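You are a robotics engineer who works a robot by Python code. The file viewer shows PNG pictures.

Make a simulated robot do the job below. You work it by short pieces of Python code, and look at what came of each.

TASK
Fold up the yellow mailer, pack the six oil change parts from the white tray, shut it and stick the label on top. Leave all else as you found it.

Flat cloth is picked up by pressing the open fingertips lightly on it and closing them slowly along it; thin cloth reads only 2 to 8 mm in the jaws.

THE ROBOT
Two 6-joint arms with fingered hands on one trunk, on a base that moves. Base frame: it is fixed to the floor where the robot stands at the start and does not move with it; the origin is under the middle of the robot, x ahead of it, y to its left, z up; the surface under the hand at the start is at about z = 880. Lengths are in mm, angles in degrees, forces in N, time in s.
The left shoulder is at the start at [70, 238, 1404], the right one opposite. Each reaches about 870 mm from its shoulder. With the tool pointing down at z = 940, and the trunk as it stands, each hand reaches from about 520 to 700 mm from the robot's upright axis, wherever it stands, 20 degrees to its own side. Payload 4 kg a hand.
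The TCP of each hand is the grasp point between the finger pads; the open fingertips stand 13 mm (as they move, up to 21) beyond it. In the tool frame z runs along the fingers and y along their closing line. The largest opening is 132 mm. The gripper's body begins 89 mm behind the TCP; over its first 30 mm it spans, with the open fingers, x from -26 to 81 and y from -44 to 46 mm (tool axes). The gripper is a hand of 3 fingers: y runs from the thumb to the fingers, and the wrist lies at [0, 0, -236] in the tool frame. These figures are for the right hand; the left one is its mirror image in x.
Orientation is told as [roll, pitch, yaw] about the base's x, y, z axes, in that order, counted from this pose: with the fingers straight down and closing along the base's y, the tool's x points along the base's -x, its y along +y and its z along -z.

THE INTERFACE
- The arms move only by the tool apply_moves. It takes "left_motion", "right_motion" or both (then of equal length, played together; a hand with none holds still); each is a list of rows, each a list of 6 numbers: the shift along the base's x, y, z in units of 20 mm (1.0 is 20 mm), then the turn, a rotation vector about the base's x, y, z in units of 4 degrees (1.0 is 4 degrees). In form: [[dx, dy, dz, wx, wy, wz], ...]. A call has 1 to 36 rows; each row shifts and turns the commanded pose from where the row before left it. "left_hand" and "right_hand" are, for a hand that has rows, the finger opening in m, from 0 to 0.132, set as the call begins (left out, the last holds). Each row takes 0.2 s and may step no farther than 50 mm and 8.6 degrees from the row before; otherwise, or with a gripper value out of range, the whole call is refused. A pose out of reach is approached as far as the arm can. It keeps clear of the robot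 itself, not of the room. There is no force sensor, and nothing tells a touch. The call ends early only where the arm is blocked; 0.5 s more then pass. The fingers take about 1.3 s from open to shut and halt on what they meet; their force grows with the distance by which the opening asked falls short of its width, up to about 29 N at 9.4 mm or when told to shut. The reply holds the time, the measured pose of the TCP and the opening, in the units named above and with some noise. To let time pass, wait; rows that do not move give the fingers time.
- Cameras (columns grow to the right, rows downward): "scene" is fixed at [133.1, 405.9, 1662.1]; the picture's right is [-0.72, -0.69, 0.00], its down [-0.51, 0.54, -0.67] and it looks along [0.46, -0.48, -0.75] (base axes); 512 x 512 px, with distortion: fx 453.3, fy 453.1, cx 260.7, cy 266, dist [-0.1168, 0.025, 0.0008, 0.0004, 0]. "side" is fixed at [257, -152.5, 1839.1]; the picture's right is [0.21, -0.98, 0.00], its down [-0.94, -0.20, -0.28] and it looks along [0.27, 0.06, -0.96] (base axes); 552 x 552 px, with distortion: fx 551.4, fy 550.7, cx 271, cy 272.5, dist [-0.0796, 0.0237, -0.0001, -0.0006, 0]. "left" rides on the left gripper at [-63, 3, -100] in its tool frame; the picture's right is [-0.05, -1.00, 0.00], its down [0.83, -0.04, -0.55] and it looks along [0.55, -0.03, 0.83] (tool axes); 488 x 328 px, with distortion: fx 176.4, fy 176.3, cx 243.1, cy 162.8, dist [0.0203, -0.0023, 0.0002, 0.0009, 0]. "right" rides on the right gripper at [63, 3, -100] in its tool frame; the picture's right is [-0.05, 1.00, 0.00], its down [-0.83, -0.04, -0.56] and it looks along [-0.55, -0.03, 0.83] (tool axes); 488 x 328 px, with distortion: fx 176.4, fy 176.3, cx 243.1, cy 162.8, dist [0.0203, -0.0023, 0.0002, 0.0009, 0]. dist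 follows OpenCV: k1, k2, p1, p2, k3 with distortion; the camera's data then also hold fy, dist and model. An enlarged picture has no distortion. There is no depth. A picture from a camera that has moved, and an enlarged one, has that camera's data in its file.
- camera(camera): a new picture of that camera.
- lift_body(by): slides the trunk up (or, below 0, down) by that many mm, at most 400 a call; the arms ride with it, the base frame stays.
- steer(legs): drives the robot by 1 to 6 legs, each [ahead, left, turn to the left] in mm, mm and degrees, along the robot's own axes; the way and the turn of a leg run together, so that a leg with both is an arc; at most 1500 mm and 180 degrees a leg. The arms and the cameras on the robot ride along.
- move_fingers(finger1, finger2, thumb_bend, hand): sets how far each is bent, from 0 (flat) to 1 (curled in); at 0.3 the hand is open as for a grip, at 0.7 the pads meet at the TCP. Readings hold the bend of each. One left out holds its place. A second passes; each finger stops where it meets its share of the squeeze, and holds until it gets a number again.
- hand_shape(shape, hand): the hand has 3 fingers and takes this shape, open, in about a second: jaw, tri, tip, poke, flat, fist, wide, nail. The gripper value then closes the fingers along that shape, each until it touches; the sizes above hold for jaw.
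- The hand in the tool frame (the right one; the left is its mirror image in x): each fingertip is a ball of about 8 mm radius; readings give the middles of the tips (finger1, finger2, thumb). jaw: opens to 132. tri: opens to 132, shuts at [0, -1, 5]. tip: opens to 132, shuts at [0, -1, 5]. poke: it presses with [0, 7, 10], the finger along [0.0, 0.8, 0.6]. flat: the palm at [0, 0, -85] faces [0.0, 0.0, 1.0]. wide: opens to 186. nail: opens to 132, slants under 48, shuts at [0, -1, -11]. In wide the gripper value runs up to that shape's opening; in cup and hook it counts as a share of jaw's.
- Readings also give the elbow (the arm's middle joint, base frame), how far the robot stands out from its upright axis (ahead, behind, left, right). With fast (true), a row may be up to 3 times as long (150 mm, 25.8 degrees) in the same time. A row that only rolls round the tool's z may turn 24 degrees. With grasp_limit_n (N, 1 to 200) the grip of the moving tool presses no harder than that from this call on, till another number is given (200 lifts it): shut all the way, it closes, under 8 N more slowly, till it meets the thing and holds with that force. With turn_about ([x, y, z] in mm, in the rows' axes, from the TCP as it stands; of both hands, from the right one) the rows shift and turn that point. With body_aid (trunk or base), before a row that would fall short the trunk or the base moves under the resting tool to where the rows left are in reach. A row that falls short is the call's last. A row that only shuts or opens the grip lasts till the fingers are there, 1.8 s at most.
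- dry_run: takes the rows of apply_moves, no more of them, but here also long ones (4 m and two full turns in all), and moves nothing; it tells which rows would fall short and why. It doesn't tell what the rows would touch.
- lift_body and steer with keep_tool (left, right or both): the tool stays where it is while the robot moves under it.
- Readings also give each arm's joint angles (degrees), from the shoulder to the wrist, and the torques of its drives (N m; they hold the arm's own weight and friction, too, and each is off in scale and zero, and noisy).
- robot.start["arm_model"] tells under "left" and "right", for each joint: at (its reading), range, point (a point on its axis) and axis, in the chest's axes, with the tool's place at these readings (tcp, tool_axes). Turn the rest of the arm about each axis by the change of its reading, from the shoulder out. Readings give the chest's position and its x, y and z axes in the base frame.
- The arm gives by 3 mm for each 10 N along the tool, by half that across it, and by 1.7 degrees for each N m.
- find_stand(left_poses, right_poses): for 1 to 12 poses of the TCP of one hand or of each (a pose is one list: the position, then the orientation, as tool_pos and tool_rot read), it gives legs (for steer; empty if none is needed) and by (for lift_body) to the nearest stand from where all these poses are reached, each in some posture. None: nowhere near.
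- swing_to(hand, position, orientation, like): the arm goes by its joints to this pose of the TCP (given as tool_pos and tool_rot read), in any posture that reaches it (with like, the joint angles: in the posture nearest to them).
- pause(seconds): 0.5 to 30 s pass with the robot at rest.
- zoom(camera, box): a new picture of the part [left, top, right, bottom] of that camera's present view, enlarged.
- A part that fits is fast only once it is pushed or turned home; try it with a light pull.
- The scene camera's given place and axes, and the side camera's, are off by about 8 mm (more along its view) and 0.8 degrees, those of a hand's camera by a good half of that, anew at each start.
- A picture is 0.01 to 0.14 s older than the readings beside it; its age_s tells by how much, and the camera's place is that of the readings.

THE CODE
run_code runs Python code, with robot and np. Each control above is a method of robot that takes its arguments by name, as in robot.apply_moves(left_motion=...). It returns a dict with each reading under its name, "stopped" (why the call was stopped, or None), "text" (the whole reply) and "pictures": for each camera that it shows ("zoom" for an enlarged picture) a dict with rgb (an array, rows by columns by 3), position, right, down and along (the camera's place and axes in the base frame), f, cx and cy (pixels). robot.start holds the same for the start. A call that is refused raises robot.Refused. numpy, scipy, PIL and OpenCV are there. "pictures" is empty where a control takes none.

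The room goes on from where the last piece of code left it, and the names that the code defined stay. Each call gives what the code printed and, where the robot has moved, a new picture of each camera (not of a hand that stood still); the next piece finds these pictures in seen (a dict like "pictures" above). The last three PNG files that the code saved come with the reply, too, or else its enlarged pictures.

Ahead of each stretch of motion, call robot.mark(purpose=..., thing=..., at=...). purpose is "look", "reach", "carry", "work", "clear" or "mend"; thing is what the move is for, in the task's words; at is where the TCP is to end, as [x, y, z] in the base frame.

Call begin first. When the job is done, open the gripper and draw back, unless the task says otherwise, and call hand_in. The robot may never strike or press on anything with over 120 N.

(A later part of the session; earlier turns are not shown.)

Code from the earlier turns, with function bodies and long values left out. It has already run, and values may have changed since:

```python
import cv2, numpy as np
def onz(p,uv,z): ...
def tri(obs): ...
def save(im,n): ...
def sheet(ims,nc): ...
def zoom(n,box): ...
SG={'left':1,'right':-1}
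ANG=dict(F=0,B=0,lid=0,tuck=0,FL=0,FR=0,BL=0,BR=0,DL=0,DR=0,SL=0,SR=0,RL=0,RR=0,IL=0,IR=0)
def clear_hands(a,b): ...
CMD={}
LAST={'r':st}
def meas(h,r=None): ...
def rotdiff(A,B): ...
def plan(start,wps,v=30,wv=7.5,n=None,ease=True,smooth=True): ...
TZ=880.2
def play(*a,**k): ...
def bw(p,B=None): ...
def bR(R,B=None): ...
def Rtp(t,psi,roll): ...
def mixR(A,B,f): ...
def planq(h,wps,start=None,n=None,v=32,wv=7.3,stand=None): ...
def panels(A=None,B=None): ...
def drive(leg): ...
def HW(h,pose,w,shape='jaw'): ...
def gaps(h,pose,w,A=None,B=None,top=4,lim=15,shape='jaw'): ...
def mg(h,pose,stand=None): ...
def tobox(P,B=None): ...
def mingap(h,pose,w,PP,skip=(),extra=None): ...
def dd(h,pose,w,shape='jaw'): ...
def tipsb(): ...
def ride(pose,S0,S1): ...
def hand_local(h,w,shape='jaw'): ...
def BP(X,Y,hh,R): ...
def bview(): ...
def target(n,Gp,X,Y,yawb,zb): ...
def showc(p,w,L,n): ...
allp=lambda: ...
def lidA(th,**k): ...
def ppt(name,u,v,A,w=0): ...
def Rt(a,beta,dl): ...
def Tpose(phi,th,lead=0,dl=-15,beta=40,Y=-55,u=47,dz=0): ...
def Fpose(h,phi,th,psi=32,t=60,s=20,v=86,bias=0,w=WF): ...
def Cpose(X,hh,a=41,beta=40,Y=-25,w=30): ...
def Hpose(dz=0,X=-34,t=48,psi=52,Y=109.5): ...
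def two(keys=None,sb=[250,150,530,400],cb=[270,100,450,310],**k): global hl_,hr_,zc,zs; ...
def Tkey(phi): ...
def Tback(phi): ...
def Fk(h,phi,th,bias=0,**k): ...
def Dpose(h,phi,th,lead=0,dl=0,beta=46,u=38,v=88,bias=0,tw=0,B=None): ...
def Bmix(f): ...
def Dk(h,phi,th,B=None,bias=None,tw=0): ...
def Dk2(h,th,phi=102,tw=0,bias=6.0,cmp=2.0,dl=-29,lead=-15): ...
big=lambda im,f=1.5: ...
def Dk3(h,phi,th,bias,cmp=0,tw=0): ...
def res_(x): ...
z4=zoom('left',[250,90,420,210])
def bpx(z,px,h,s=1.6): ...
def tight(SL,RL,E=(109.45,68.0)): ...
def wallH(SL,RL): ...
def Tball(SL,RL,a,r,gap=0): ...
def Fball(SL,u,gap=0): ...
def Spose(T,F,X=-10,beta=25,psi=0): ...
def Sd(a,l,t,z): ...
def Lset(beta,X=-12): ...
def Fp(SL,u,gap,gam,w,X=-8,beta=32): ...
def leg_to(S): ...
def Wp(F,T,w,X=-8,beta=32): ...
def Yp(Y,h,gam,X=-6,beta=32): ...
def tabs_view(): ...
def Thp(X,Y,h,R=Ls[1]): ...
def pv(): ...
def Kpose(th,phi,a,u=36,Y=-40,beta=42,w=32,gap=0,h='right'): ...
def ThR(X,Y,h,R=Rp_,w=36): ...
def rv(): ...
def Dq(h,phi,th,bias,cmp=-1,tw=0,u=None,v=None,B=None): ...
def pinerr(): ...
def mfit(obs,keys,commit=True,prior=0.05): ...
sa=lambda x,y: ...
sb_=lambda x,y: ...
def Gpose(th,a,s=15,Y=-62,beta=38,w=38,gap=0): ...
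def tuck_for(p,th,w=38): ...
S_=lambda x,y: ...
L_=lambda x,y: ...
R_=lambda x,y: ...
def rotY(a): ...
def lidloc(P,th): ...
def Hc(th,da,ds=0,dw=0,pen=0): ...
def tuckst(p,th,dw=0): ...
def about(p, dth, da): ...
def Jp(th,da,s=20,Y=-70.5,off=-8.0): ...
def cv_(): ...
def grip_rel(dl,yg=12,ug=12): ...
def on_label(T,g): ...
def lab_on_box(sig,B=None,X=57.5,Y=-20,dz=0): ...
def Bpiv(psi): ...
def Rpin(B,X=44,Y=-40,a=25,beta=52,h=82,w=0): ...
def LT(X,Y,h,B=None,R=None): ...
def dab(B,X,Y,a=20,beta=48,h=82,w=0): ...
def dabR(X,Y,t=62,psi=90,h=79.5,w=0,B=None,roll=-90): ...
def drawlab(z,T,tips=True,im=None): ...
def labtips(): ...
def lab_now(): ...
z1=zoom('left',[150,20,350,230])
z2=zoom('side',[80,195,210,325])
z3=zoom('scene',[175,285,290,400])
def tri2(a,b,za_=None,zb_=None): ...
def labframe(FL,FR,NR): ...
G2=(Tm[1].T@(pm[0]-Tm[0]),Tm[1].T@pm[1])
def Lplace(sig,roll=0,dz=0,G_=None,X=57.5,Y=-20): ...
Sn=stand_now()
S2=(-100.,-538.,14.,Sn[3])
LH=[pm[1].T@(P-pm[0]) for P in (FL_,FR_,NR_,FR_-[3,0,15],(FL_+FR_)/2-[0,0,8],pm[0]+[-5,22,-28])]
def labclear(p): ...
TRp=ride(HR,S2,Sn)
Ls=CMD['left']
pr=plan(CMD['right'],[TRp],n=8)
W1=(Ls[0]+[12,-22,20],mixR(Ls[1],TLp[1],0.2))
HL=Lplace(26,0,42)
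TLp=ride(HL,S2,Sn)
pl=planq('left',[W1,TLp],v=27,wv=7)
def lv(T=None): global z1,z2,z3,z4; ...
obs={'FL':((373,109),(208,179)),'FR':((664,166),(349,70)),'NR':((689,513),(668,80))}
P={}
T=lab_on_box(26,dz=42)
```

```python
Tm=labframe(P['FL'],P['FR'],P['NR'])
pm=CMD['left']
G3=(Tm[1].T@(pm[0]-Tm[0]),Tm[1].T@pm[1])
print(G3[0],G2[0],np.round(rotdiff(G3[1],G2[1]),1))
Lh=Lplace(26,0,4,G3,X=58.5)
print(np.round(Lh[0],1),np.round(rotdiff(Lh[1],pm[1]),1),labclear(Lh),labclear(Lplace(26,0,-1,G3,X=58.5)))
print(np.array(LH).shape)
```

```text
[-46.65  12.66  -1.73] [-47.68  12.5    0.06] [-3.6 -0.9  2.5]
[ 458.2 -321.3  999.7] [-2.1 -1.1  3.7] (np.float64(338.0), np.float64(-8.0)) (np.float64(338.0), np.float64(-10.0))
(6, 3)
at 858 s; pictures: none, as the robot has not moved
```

```python
print(np.array(LH))
print(ANG)
for dz in (42,4,0):
  for sig in (26,30):
    p=Lplace(sig,0,dz,G3,X=58.5)
    print(dz,sig,np.round(tobox(p[0]),1),[np.round(tobox(p[0]+p[1]@np.array(q))).tolist() for q in LH])
    for w in (0,15,30):
        try: print('   ',w,gaps('left',p,w,shape='wide',lim=40))
        except Exception as e: print(e)
print({k:v for k,v in LAST['r'].items() if k.startswith('left')})
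```

```text
[[ 83.47 -17.1   65.94]
 [ 24.   -44.22 104.77]
 [-44.04 -15.89  19.47]
 [ 22.31 -59.23 102.34]
 [ 53.79 -38.66  85.34]
 [ 14.82 -27.87 -17.23]]
{'F': 89, 'B': 89.5, 'lid': 90.5, 'tuck': 90, 'FL': 90, 'FR': 90, 'BL': 90, 'BR': 90, 'DL': np.float64(88.38876930211438), 'DR': 89, 'SL': 90, 'SR': 90, 'RL': 90, 'RR': 86, 'IL': 88, 'IR': 94, 'pitch': 0, 'roll': 0, 'up': 0}
42 26 [-35.4  -7.3 157.5] [[57.0, 23.0, 112.0], [63.0, -53.0, 115.0], [-39.0, -58.0, 163.0], [58.0, -59.0, 102.0], [59.0, -18.0, 106.0], [-48.0, 1.0, 125.0]]
    0 []
    15 [(37.2, 'F', 'th', 117, 3), (38.0, 'lid', 'th', 146, -3), (38.0, 'tuck', 'th', -48, -3)]
    30 [(32.9, 'F', 'th', 112, 5), (34.2, 'lid', 'th', 147, -5), (34.2, 'tuck', 'th', -43, -5)]
42 30 [-32.1  -7.3 163.9] [[57.0, 23.0, 112.0], [63.0, -53.0, 115.0], [-36.0, -58.0, 169.0], [57.0, -59.0, 102.0], [58.0, -18.0, 106.0], [-47.0, 1.0, 132.0]]
    0 []
    15 []
    30 []
4 26 [-35.4  -7.3 119.5] [[57.0, 23.0, 74.0], [63.0, -53.0, 77.0], [-39.0, -58.0, 125.0], [58.0, -59.0, 64.0], [59.0, -18.0, 68.0], [-48.0, 1.0, 87.0]]
    0 [(7.5, 'F', 'th', 84, 1), (8.6, 'lid', 'th', 137, -4), (8.6, 'tuck', 'th', -17, -4)]
    15 [(2.4, 'F', 'th', 81, 6), (3.2, 'lid', 'th', 131, -9), (3.2, 'tuck', 'th', -14, -9)]
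    30 [(-2.1, 'F', 'th', 77, 11), (-1.6, 'lid', 'th', 133, -11), (-1.6, 'tuck', 'th', -8, -11)]
4 30 [-32.1  -7.3 125.9] [[57.0, 23.0, 74.0], [63.0, -53.0, 77.0], [-36.0, -58.0, 131.0], [57.0, -59.0, 64.0], [58.0, -18.0, 68.0], [-47.0, 1.0, 94.0]]
    0 [(15.1, 'F', 'th', 93, 1), (15.9, 'lid', 'th', 143, -1), (15.9, 'tuck', 'th', -24, -1)]
    15 [(10.6, 'F', 'th', 88, 3), (11.6, 'lid', 'th', 131, -9), (11.6, 'tuck', 'th', -23, -9)]
    30 [(6.2, 'F', 'th', 85, 8), (6.5, 'lid', 'th', 132, -11), (6.5, 'tuck', 'th', -17, -11)]
0 26 [-35.4  -7.3 115.5] [[57.0, 23.0, 70.0], [63.0, -53.0, 73.0], [-39.0, -58.0, 121.0], [58.0, -59.0, 60.0], [59.0, -18.0, 64.0], [-48.0, 1.0, 83.0]]
    0 [(4.4, 'F', 'th', 82, 4), (5.1, 'lid', 'th', 130, -6), (5.1, 'tuck', 'th', -16, -6)]
    15 [(-1.1, 'F', 'th', 77, 6), (-0.7, 'lid', 'th', 131, -9), (-0.7, 'tuck', 'th', -10, -9)]
    30 [(-6.0, 'F', 'th', 73, 11), (-5.0, 'lid', 'th', 126, -14), (-5.0, 'tuck', 'th', -4, -11)]
0 30 [-32.1  -7.3 121.9] [[57.0, 23.0, 70.0], [63.0, -53.0, 73.0], [-36.0, -58.0, 127.0], [57.0, -59.0, 60.0], [58.0, -18.0, 64.0], [-47.0, 1.0, 90.0]]
    0 [(11.6, 'F', 'th', 89, 1), (12.5, 'lid', 'th', 143, -1), (12.5, 'tuck', 'th', -20, -1)]
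    15 [(7.0, 'F', 'th', 86, 6), (7.6, 'lid', 'th', 131, -9), (7.6, 'tuck', 'th', -19, -9)]
    30 [(2.5, 'F', 'th', 81, 8), (2.6, 'lid', 'th', 132, -11), (2.6, 'tuck', 'th', -13, -11)]
{'left_tool_pos': [459.2, -321.4, 1038.8], 'left_tool_rot': [92.7, -23.6, -116.6], 'left_width': 0.0, 'left_shape': 'wide', 'left_bend': [0.71, 0.71, 0.7], 'left_fingertips': [[-12.5, 5.6, 5.1], [12.2, 5.7, 5.1], [-0.5, -6.1, 3.1]], 'left_joint angles': [4.6, -3.7, 0.0, 117.1, 57.7, -48.8, -25.3], 'left_joint torques': [6.26, 1.08, -0.75, 4.77, 0.99, 0.65, 0.09], 'left_elbow': [-31.5, -297.1, 892.6]}
at 858 s; pictures: none, as the robot has not moved
```

```python
Lh=Lplace(28,0,3,G3,X=58.5)
Rh=dabR(42,-58,64,100,h=108)
pl=plan(CMD['left'],[Lh],n=6)
pr=[CMD['right']]+plan(CMD['right'],[Rh],n=5)
print(gaps('left',Lh,0,shape='wide',lim=40),gaps('right',Rh,0,lim=40),mg('left',Lh),mg('right',Rh))
for Y in (-58,-40,-25):
    p=dabR(42,Y,64,100,h=76)
    print(Y,mg('right',p),gaps('right',p,0,lim=40))
    Pp,r_,N=HW('right',p,0); Pl,rl,Nl=HW('left',Lh,0,'wide')
    D=np.linalg.norm(Pp[:,None]-Pl[None],axis=2)-r_[:,None]-rl[None]; print('  hands',D.min().round(1))
    T=lab_on_box(28,X=58.5); q=(Pp-T[0])@T[1]; ins=(np.abs(q[:,0])<57+r_)&(np.abs(q[:,1])<38+r_)
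    for n_ in set(N[ins]):
        m=ins&(N==n_); i=np.argmin(q[m,2]-r_[m]); print('   ',n_,np.round(q[m][i]),round((q[m,2]-r_[m])[i],1))
```

```text
[(10.3, 'F', 'th', 88, 1), (11.5, 'lid', 'th', 144, -1), (11.5, 'tuck', 'th', -19, -1)] [(28.1, 'lid', 'f2tip', 25, -58), (34.4, 'B', 'f2', 114, -70)] (6, [1, -7, 114, 58, -44, -31]) (19, [54, -4, 53, 62, -96, 16])
-58 (18, [53, -4, 49, 62, -94, 12]) [(-3.9, 'lid', 'f2tip', 25, -58), (3.2, 'B', 'f2', 82, -70), (16.1, 'DR', 'f2', -26, -7), (16.8, 'IR', 'f2', -25, 74)]
  hands 57.3
    f1 [ 42. -40.  30.] 19.9
    f1tip [ 29. -28.  14.] 5.6
    thtip [ 20. -36.  -3.] -11.3
    f2tip [ 40. -38.  -4.] -12.6
-40 (15, [54, -6, 47, 61, -92, 11]) [(-3.9, 'lid', 'f2tip', 25, -40), (3.2, 'B', 'f2', 82, -52), (23.5, 'DR', 'f2', -30, -8), (25.1, 'IR', 'f2', -32, 76)]
  hands 43.9
    thtip [ 20. -18.  -3.] -11.3
    f2 [ 54. -32.  12.] 1.7
    th [  4. -36.  -3.] -12.8
    f1tip [ 29. -10.  14.] 5.6
    f2tip [ 40. -20.  -4.] -12.6
    f1 [ 42. -22.  30.] 19.9
-25 (14, [55, -7, 45, 60, -90, 11]) [(-3.9, 'lid', 'f2tip', 25, -24), (3.2, 'B', 'f2', 82, -37), (30.5, 'DR', 'f2', -37, -10), (30.8, 'RR', 'block', -25, 53)]
  hands 34.7
    thtip [20. -3. -3.] -11.3
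    f2 [ 54. -17.  12.] 1.7
    th [  4. -21.  -3.] -12.8
    f1tip [29.  5. 14.] 5.6
    f2tip [40. -5. -4.] -12.6
    f1 [42. -7. 30.] 19.9
at 858 s; pictures: none, as the robot has not moved
```

```python
def lowpose(h,X,Y,R,hh=71.4,w=0,shape='jaw'):
    S,N=hand_local(h,w,shape); Pw=S[:,:3]@R.T; i=np.argmin(Pw[:,2]-S[:,3])
    return (bw([X,Y,hh+S[i,3]])-Pw[i],R),str(N[i])
# label as a ramp: flat on the lid for X>Xp, rising 33 deg towards the pinch
def rampgap(h,p,Xp,w=0):
    Pp,r_,N=HW(h,p,w); q=np.array([tobox(x) for x in Pp])
    gx,gy=np.meshgrid(np.arange(-45,Xp-8,4.),np.arange(-58,19,4.)); G=np.c_[gx.ravel(),gy.ravel(),71.6+(Xp-3-gx.ravel())*np.tan(np.radians(33))]
    D=np.linalg.norm(q[:,None]-G[None],axis=2)-r_[:,None]; i=np.unravel_index(D.argmin(),D.shape)[0]; return round(D.min(),1),str(N[i])
out=[]
for t in (40,50,58,64,70):
  for psi in (70,85,100,115,130):
    for roll in (-150,-135,-120,-105,-90,-75,-60,-45):
        R=bR(Rtp(t,psi,roll)); p,n=lowpose('right',46,-35,R)
        if 'tip' not in n: continue
        g=rampgap('right',p,46); m=mg('right',p)
        if m and m[0]>5: out.append((g[0],m[0],t,psi,roll,n,g[1],int(np.linalg.norm(rotdiff(R,CMD['right'][1])))))
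out.sort(reverse=True)
for o in out[:30]: print(o)
```

```text
(np.float64(2.8), 16, 70, 85, -75, 'f2tip', 'f2tip', 25)
(np.float64(2.8), 14, 64, 85, -75, 'f2tip', 'f2tip', 25)
(np.float64(2.8), 13, 58, 100, -75, 'f2tip', 'f2tip', 16)
(np.float64(2.8), 13, 58, 85, -60, 'f2tip', 'f2tip', 40)
(np.float64(2.8), 13, 58, 85, -75, 'f2tip', 'f2tip', 26)
(np.float64(2.8), 12, 64, 100, -75, 'f2tip', 'f2tip', 15)
(np.float64(2.8), 12, 50, 100, -60, 'f2tip', 'f2tip', 33)
(np.float64(2.8), 11, 58, 100, -60, 'f2tip', 'f2tip', 30)
(np.float64(2.8), 11, 50, 85, -45, 'f2tip', 'f2tip', 56)
(np.float64(2.8), 11, 50, 85, -60, 'f2tip', 'f2tip', 42)
(np.float64(2.8), 10, 70, 100, -75, 'f2tip', 'f2tip', 16)
(np.float64(2.8), 10, 50, 100, -45, 'f2tip', 'f2tip', 47)
(np.float64(2.8), 10, 50, 85, -75, 'f2tip', 'f2tip', 29)
(np.float64(2.8), 10, 40, 100, -60, 'f2tip', 'f2tip', 38)
(np.float64(2.8), 9, 40, 100, -45, 'f2tip', 'f2tip', 50)
(np.float64(2.8), 8, 40, 85, -45, 'f2tip', 'f2tip', 60)
(np.float64(2.8), 7, 40, 85, -60, 'f2tip', 'f2tip', 47)
(np.float64(2.5), 13, 50, 100, -75, 'f2tip', 'thtip', 20)
(np.float64(2.1), 7, 40, 85, -75, 'f2tip', 'thtip', 36)
(np.float64(0.5), 10, 40, 100, -75, 'f2tip', 'thtip', 28)
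(np.float64(-0.7), 9, 40, 100, -150, 'thtip', 'th', 64)
(np.float64(-1.1), 8, 40, 100, -135, 'thtip', 'th', 50)
(np.float64(-1.9), 13, 50, 100, -90, 'f2tip', 'thtip', 14)
(np.float64(-2.5), 6, 40, 85, -90, 'f2tip', 'th', 28)
(np.float64(-2.6), 15, 58, 100, -90, 'f2tip', 'th', 6)
(np.float64(-2.9), 10, 40, 100, -90, 'f2tip', 'thtip', 24)
(np.float64(-3.2), 10, 50, 85, -90, 'f2tip', 'th', 20)
(np.float64(-3.3), 13, 64, 100, -90, 'f2tip', 'th', 0)
(np.float64(-3.8), 13, 58, 85, -90, 'f2tip', 'th', 16)
(np.float64(-3.8), 8, 40, 85, -150, 'thtip', 'th', 56)
at 858 s; pictures: none, as the robot has not moved
```

```python
def dR(X,Y,h=79.5,t=68,psi=87,roll=-75): return dabR(X,Y,t,psi,h,0,None,roll)
print(gaps('right',dR(46,-35,75),0,lim=40),mg('right',dR(46,-35,75)))
Rh=dR(46,-52,106)
pl=plan(CMD['left'],[Lh],n=6)
pr=[CMD['right']]+plan(CMD['right'],[Rh],n=5)
for a,b in zip(pl,pr):
    T=(a[0]-a[1]@G3[1].T@G3[0],a[1]@G3[1].T); Pp,r_,N=HW('right',b,0); q=(Pp-T[0])@T[1]
    e=np.maximum(np.abs(q)-[57,38,0],0); print(np.round((np.linalg.norm(e,axis=1)-r_).min(),1),end=' ')
robot.mark(purpose='carry',thing='label',at=np.round(Lh[0]).tolist())
r=play(pl,pr)
lv(); tipsb()
```

```text
[(-4.9, 'lid', 'f2tip', 21, -35), (-2.2, 'B', 'f2', 76, -53), (10.1, 'DR', 'f2', -20, 0), (10.4, 'IR', 'f2', -21, 67)] (16, [43, -7, 64, 59, -83, 37])
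28.9 25.3 17.7 12.4 11.9 13.2 t 860.1 stopped None stand [-100.  -538.6   14.3 -198.2]
left [ 459.1 -321.6 1002.6] w 0.0 q [  0  -7 115  58 -44 -30]  err [-0.65 -0.41  0.66] rot [-0.49  0.08 -0.18]
right [ 537.4 -356.1 1000. ] w 0.0 q [ 43  -5  70  60 -86  41]  err [-0.57  2.23 -0.79] rot [ 0.18 -0.3   0.28]
left [[-34.3, -17.6, 133.1], [-23.9, 2.0, 122.4], [-33.0, -12.0, 117.3]]
right [[48.8, -42.0, 128.6], [41.0, -48.8, 106.0], [37.9, -45.5, 119.3]]
at 860 s; pictures: scene, right, left, side, a.png
```

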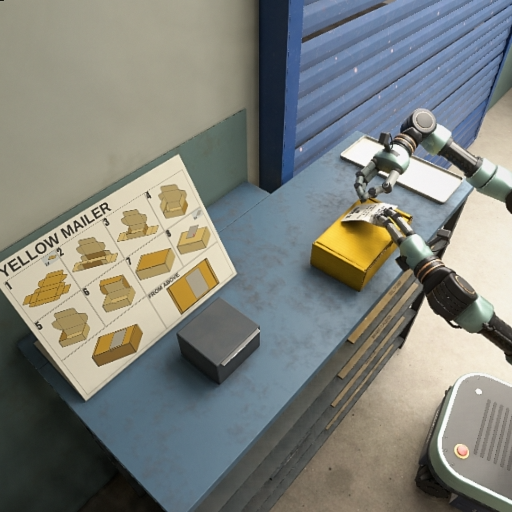

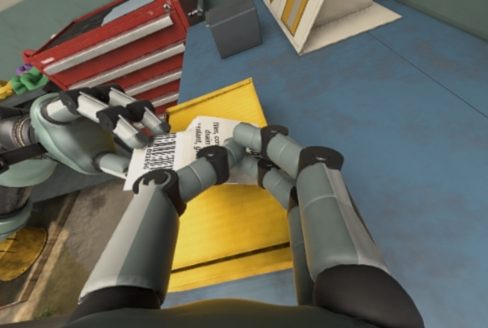

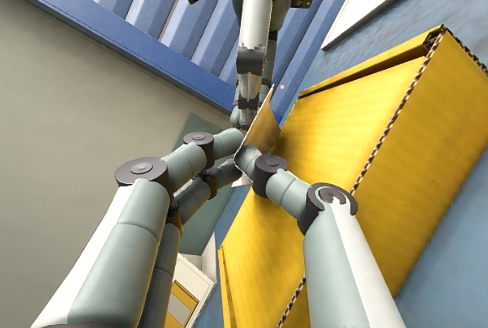

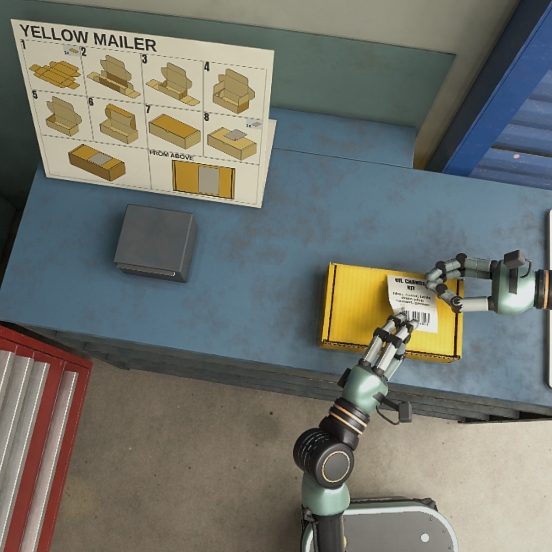

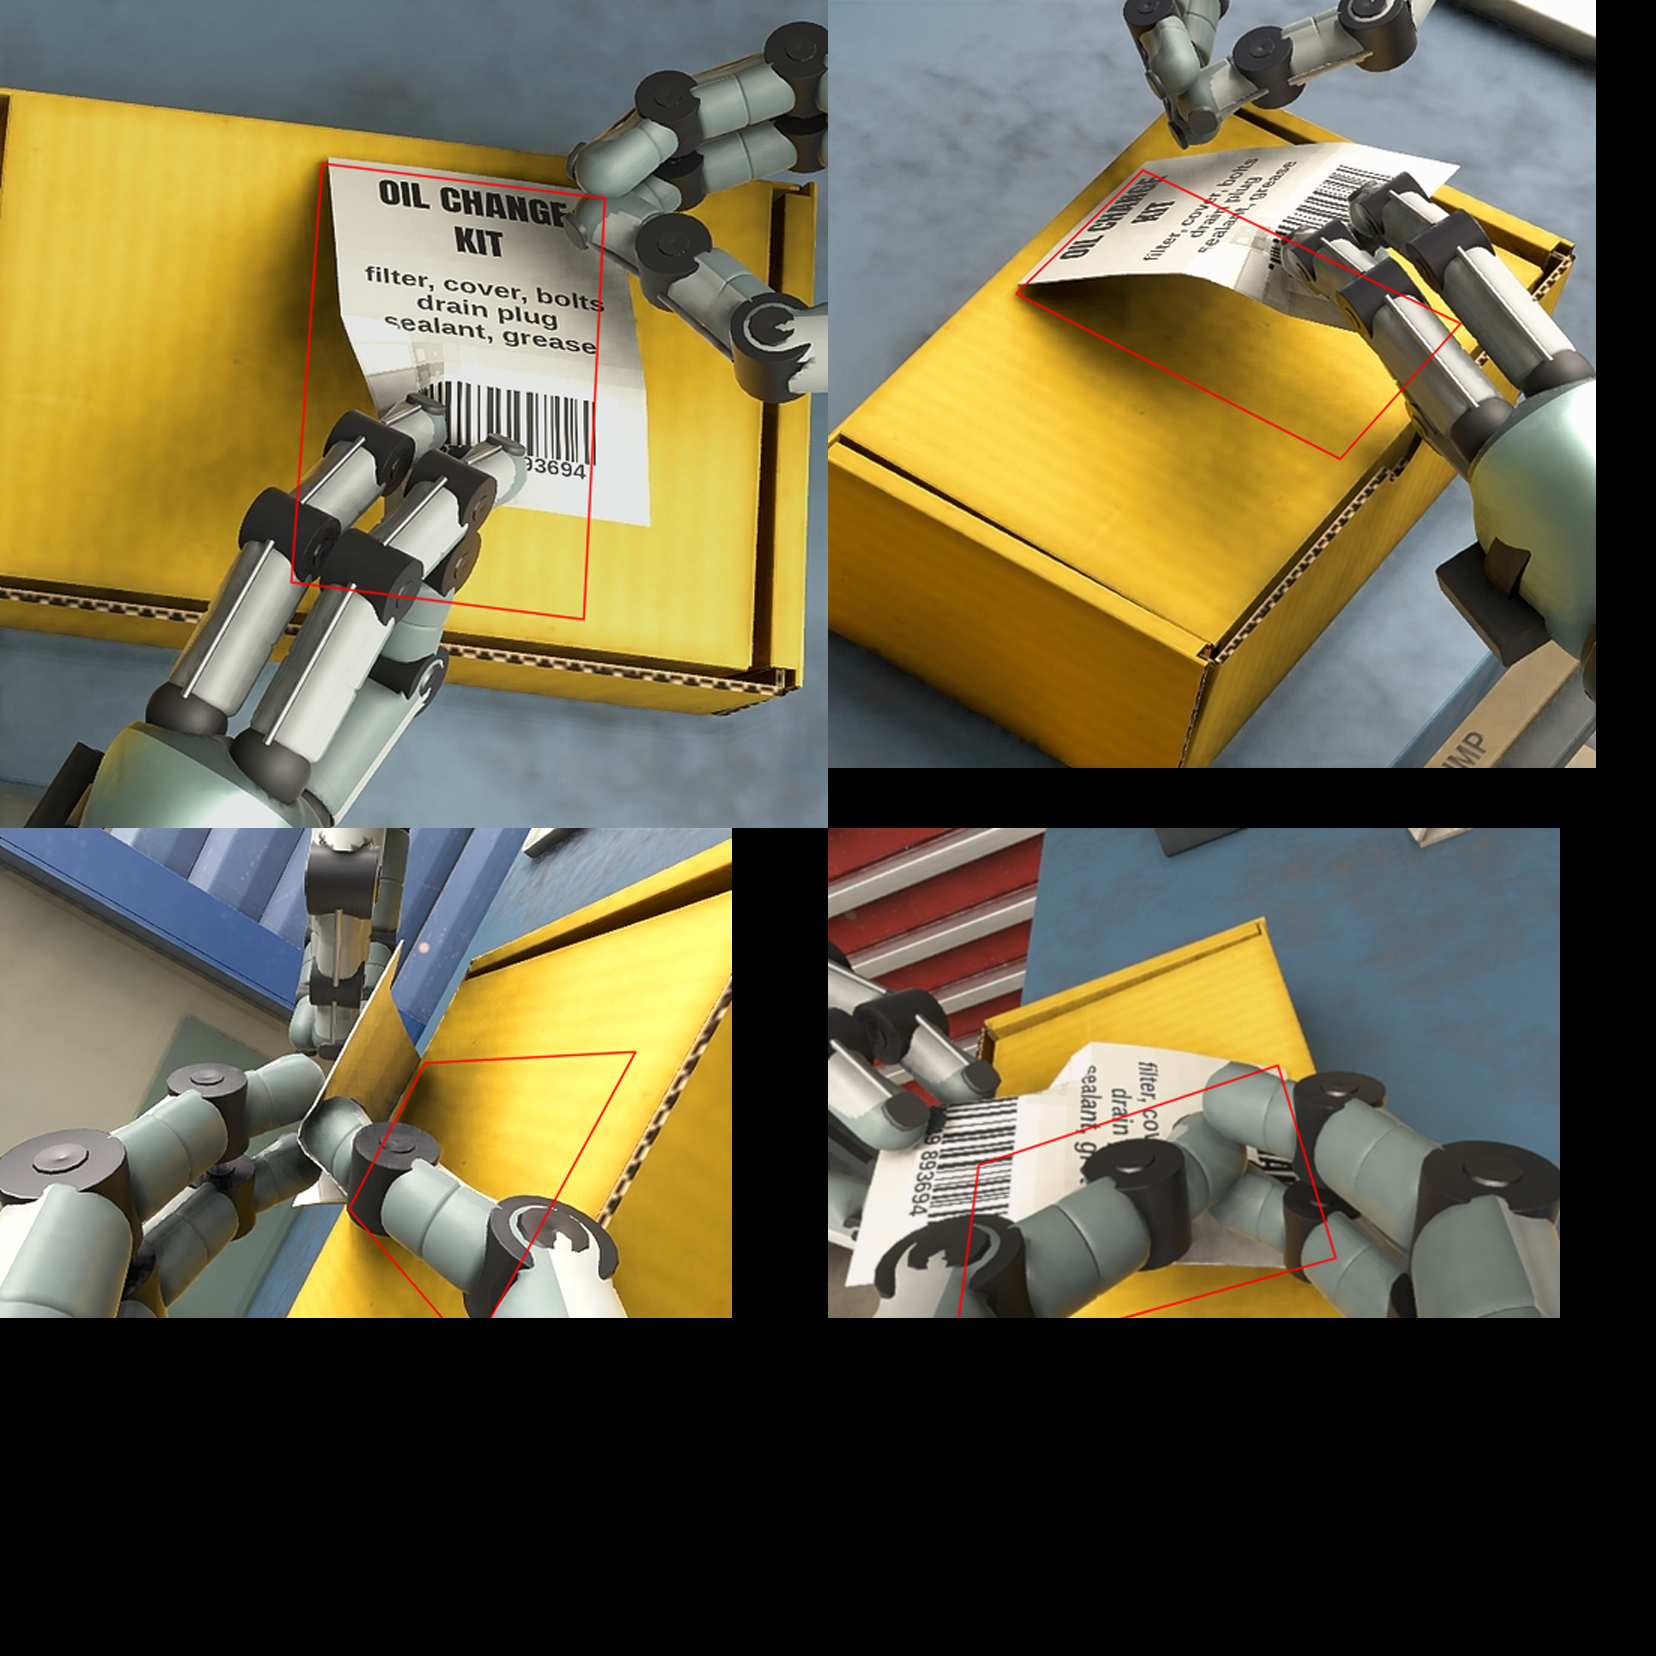

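```python
TIPR=np.array(LAST['r']['right_fingertips'][1]); print(TIPR)
def dR(X,Y,h=79.5,t=62,psi=86,roll=-75):
    R=bR(Rtp(t,psi,roll)); return (bw([X,Y,h])-R@TIPR,R)
print(gaps('right',dR(47,-30,79.5),0,lim=40),mg('right',dR(47,-30,75)),rampgap('right',dR(47,-30,79.5),47))
Ld=Lplace(28,0,-0.5,G3,X=58.5)
pr=plan(CMD['right'],[dR(46,-34,98)],n=2)+[dR(47,-30,90),dR(47,-30,84),dR(47,-30,79),dR(47,-30,75.5)]
pl=plan(CMD['left'],[Ld],n=2); pl+= [pl[-1]]*(len(pr)-len(pl))
robot.mark(purpose='work',thing='label',at=np.round(pr[-1][0]).tolist())
r=play(pl,pr)
lv(); tipsb()
```

```text
[-12.3   3.7   5.1]
[(-1.1, 'lid', 'f2tip', 15, -31), (1.5, 'B', 'f2', 81, -49), (21.6, 'DR', 'f2', -29, -5), (22.7, 'IR', 'f2', -31, 71)] (14, [45, -9, 63, 52, -84, 40]) (np.float64(5.6), 'th')
t 861.6 stopped None stand [-100.  -538.6   14.3 -198.1]
left [ 459.5 -323.1  998.2] w 0.0 q [  0  -7 114  59 -43 -31]  err [-0.25 -1.91 -0.24] rot [-0.46  0.17 -0.13]
right [ 542.2 -334.   973.5] w 0.0 q [ 45  -9  64  51 -85  40]  err [0.4  1.35 4.07] rot [ 0.14 -0.11  0.28]
left [[-34.1, -18.3, 130.1], [-24.5, -0.7, 116.3], [-32.7, -13.5, 112.9]]
right [[55.7, -19.6, 101.3], [46.1, -28.5, 80.5], [44.6, -23.9, 92.5]]
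at 862 s; pictures: scene, right, left, side, a.png
```

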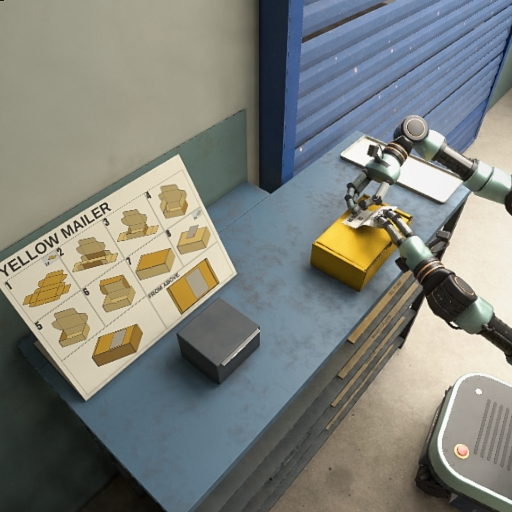

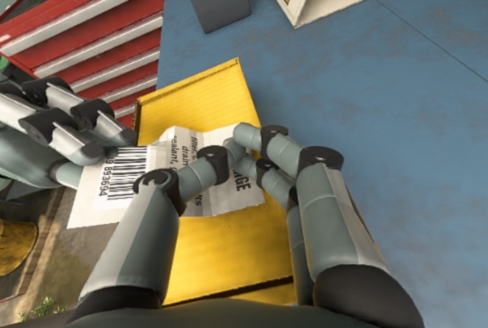

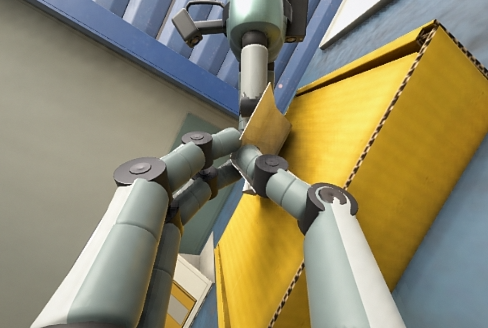

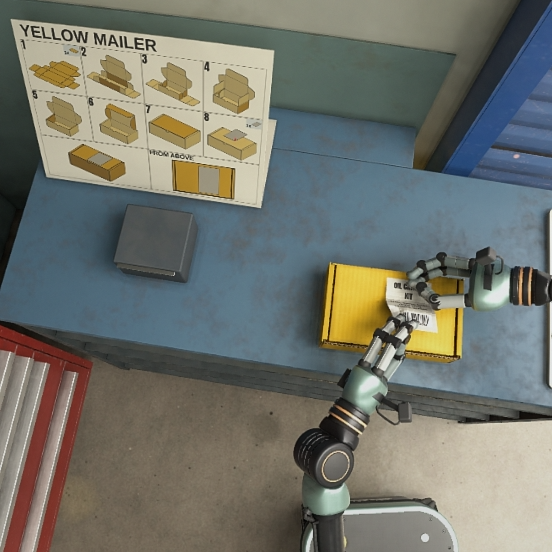

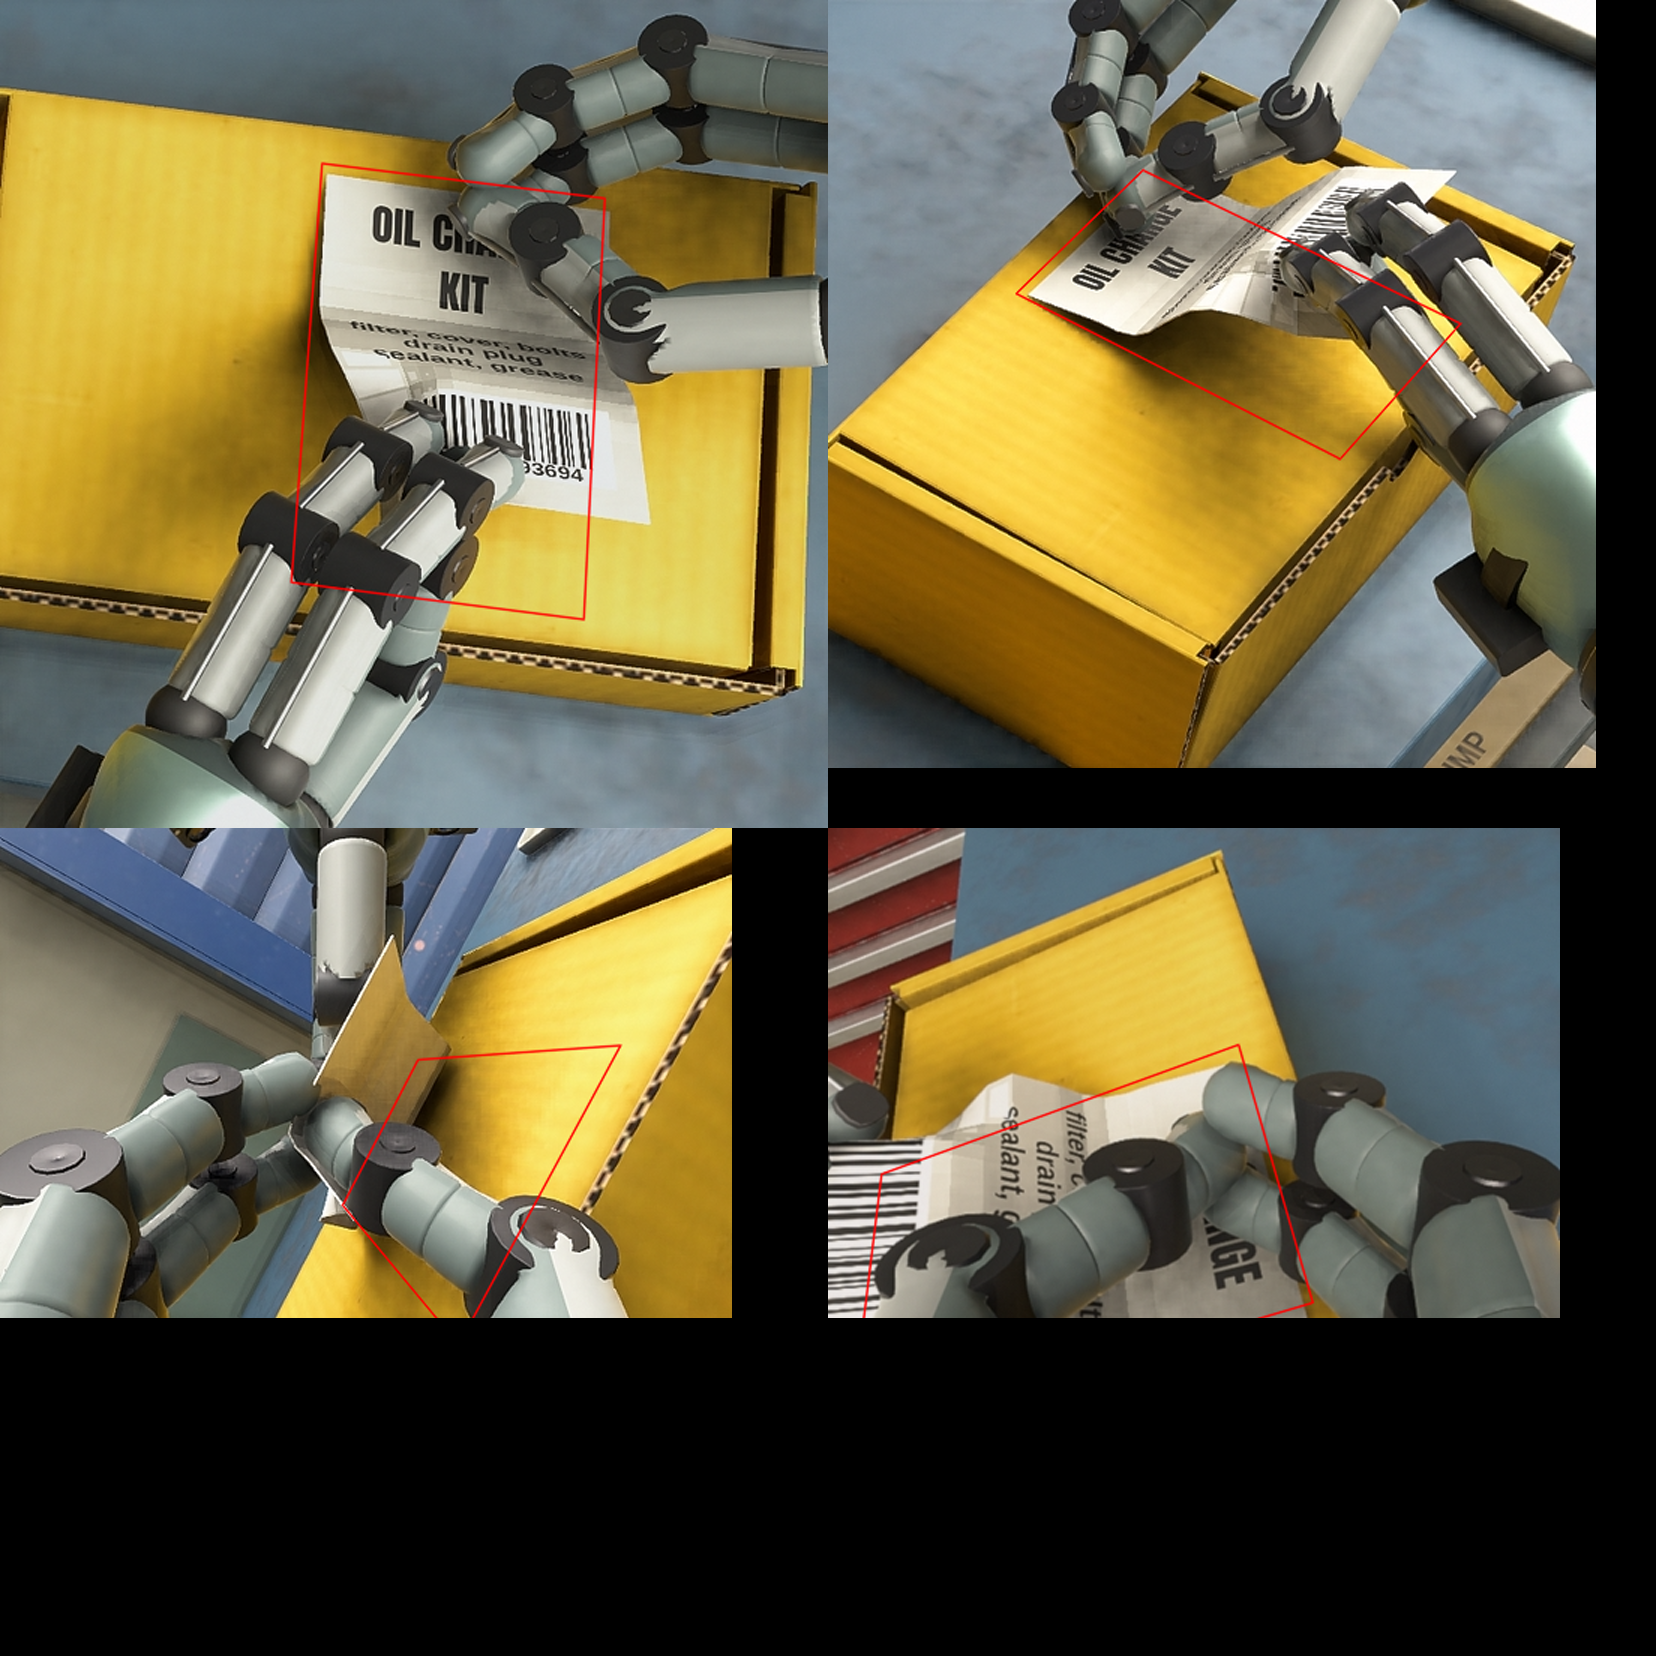

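```python
for n,uv in (('FL',(326,175)),('FR',(609,211)),('kinkL',(320,317)),('lidback',(200,110)),('lidback',(400,136)),('lidback',(780,186)),('lidfront top',(100,589)),('lidfront top',(600,651)),('lidfront top',(750,669)),('front outer',(100,608)),('front outer',(700,683))):
    X=onz(z2,[np.array(uv)/1.5],TZ+71.6); print(n,np.round(tobox(np.ravel(X)),1))
print(np.round(tobox(tri([(z2,np.array((326,175))/1.5),(z3,np.array((1027-828,297))/1.5)])[0]),1))
print(np.round(tobox(tri([(z2,np.array((320,317))/1.5),(z3,np.array((1138-828,335))/1.5)])[0]),1))
za=zoom('side',[375,265,445,335]); zb=zoom('scene',[335,195,400,260]); zc=zoom('left',[215,75,315,205]); zd=zoom('side',[400,320,465,385])
save(sheet([cv2.resize(z['rgb'],None,fx=1.5,fy=1.5,interpolation=cv2.INTER_CUBIC) for z in (za,zb,zc,zd)],2),'a.png')
print(LAST['r']['left_bend'],LAST['r']['left_fingertips'])
```

```text
FL [54.2 16.5 71.6]
FR [ 53.9 -59.5  71.6]
kinkL [14.9 15.4 71.6]
lidback [68.1 51.6 71.6]
lidback [67.7 -2.5 71.6]
lidback [  66.7 -104.8   71.6]
lidfront top [-64.8  67.1  71.6]
lidfront top [-64.4 -62.8  71.6]
lidfront top [ -64.1 -101.5   71.6]
front outer [-69.7  66.7  71.6]
front outer [-69.4 -88.8  71.6]
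[54.4 16.3 70.6]
[14.2 16.7 78.1]
[0.7, 0.71, 0.7] [[-12.4, 7.2, 4.7], [11.6, 3.6, 4.8], [-0.5, -6.1, 3.1]]
at 862 s; pictures: a.png
```

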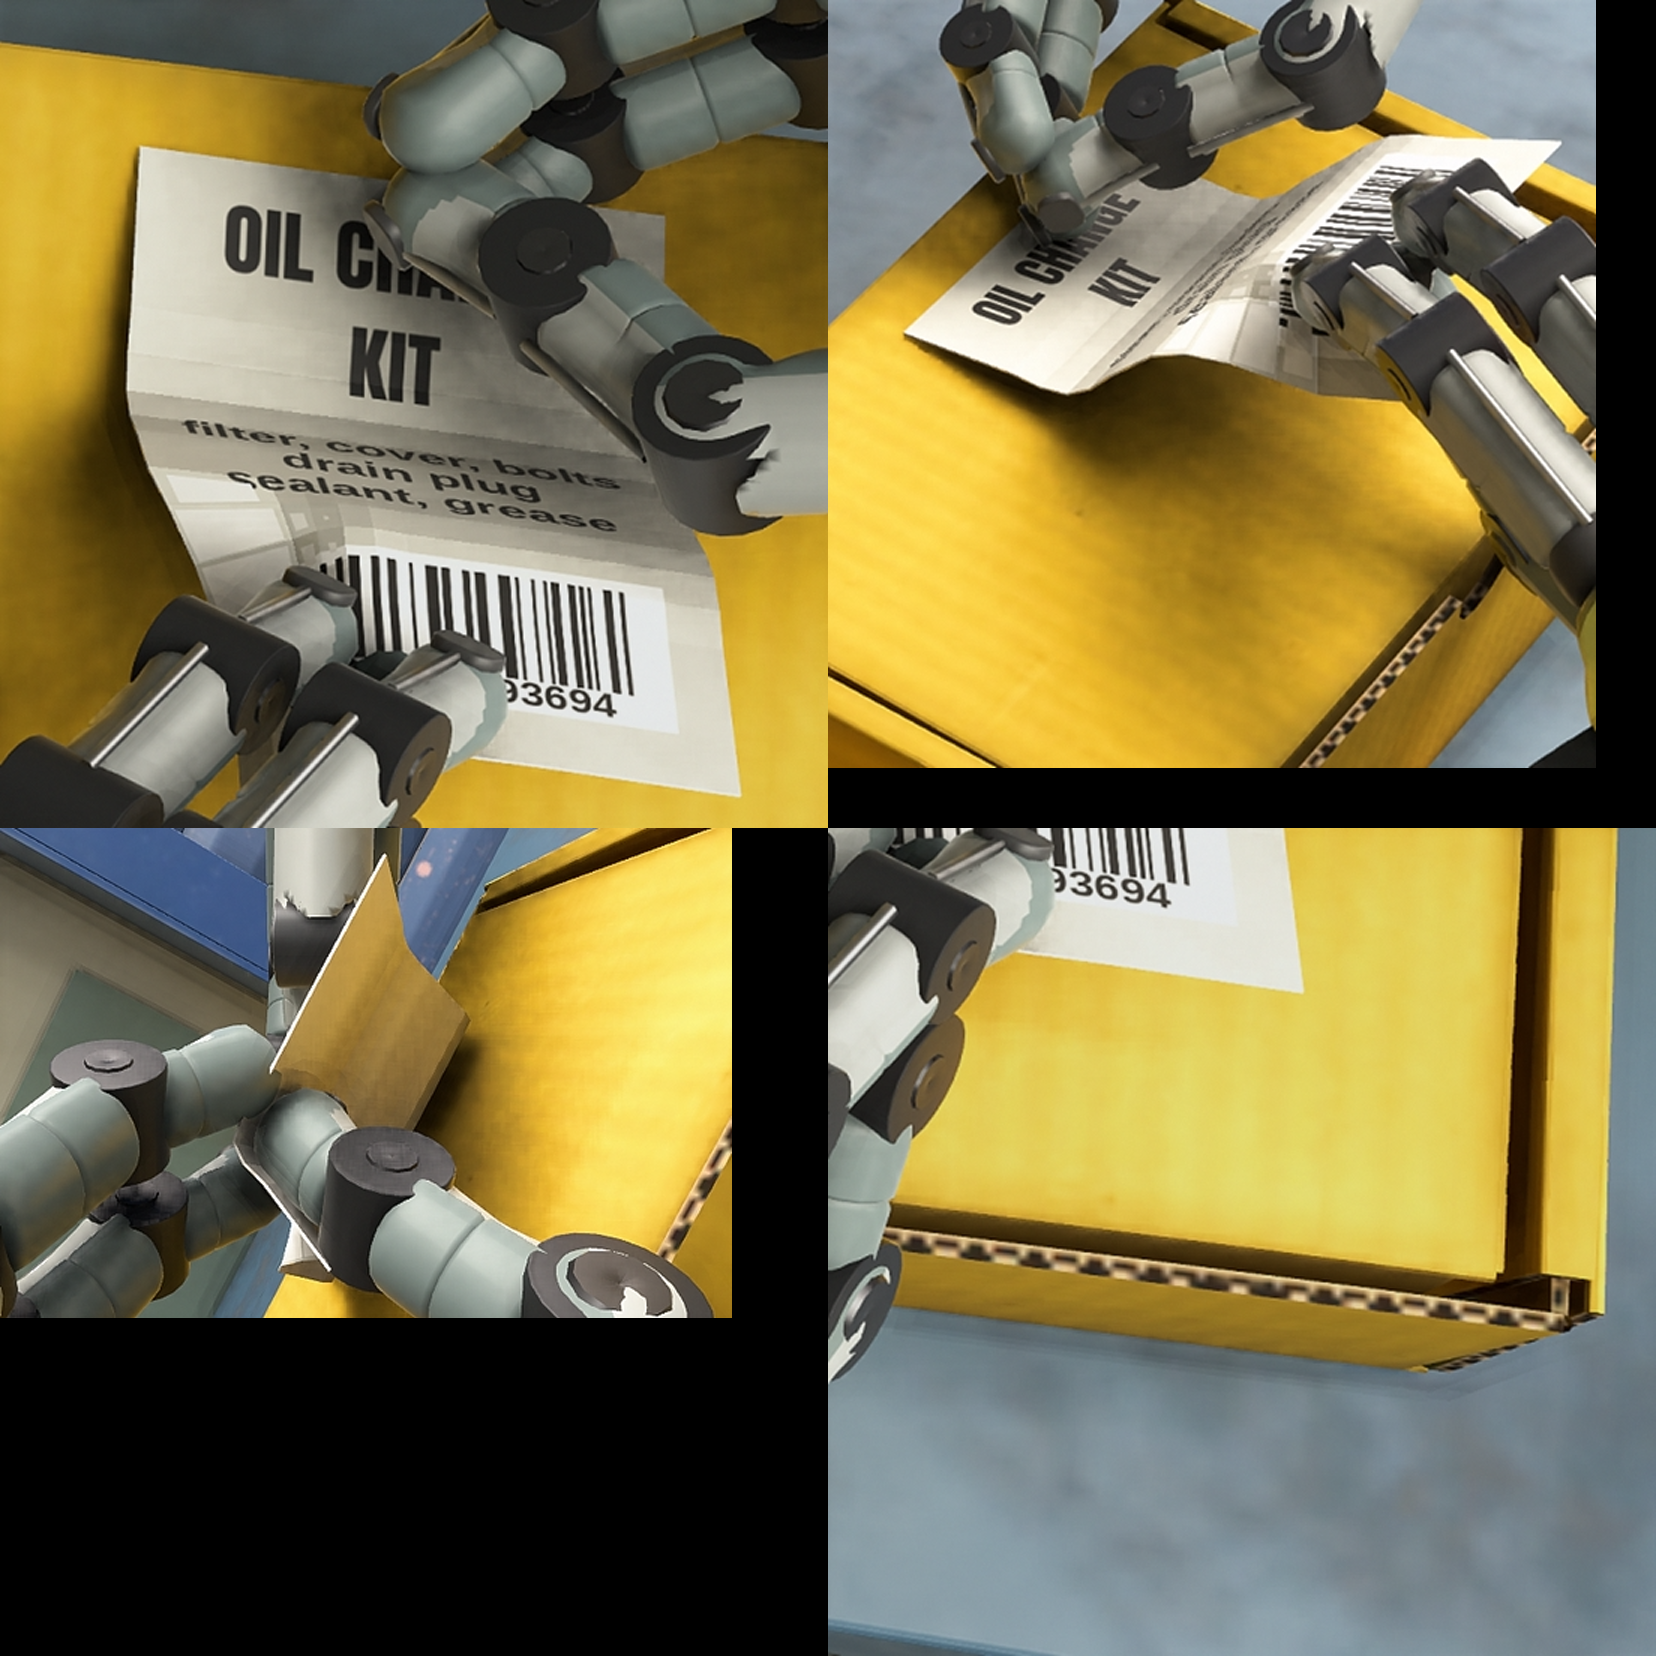

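```python
robot.mark(purpose='clear',thing='label',at=np.round(CMD['left'][0]).tolist())
r=robot.move_fingers(finger1=0.58,finger2=0.58,hand='left'); LAST['r']=r
print(r['left_bend'],r['left_fingertips'],r['left_width']); tipsb(); lv()
```

```text
[0.66, 0.69, 0.7] [[-12.3, 13.6, 6.2], [12.2, 9.6, 5.1], [-0.8, -7.1, 3.6]] 9.1
left [[-32.7, -17.2, 136.8], [-23.9, 1.0, 122.4], [-33.5, -15.4, 113.0]]
right [[55.4, -19.1, 100.6], [45.9, -28.0, 80.0], [44.3, -23.0, 92.0]]
at 865 s; pictures: scene, left, side, a.png
```

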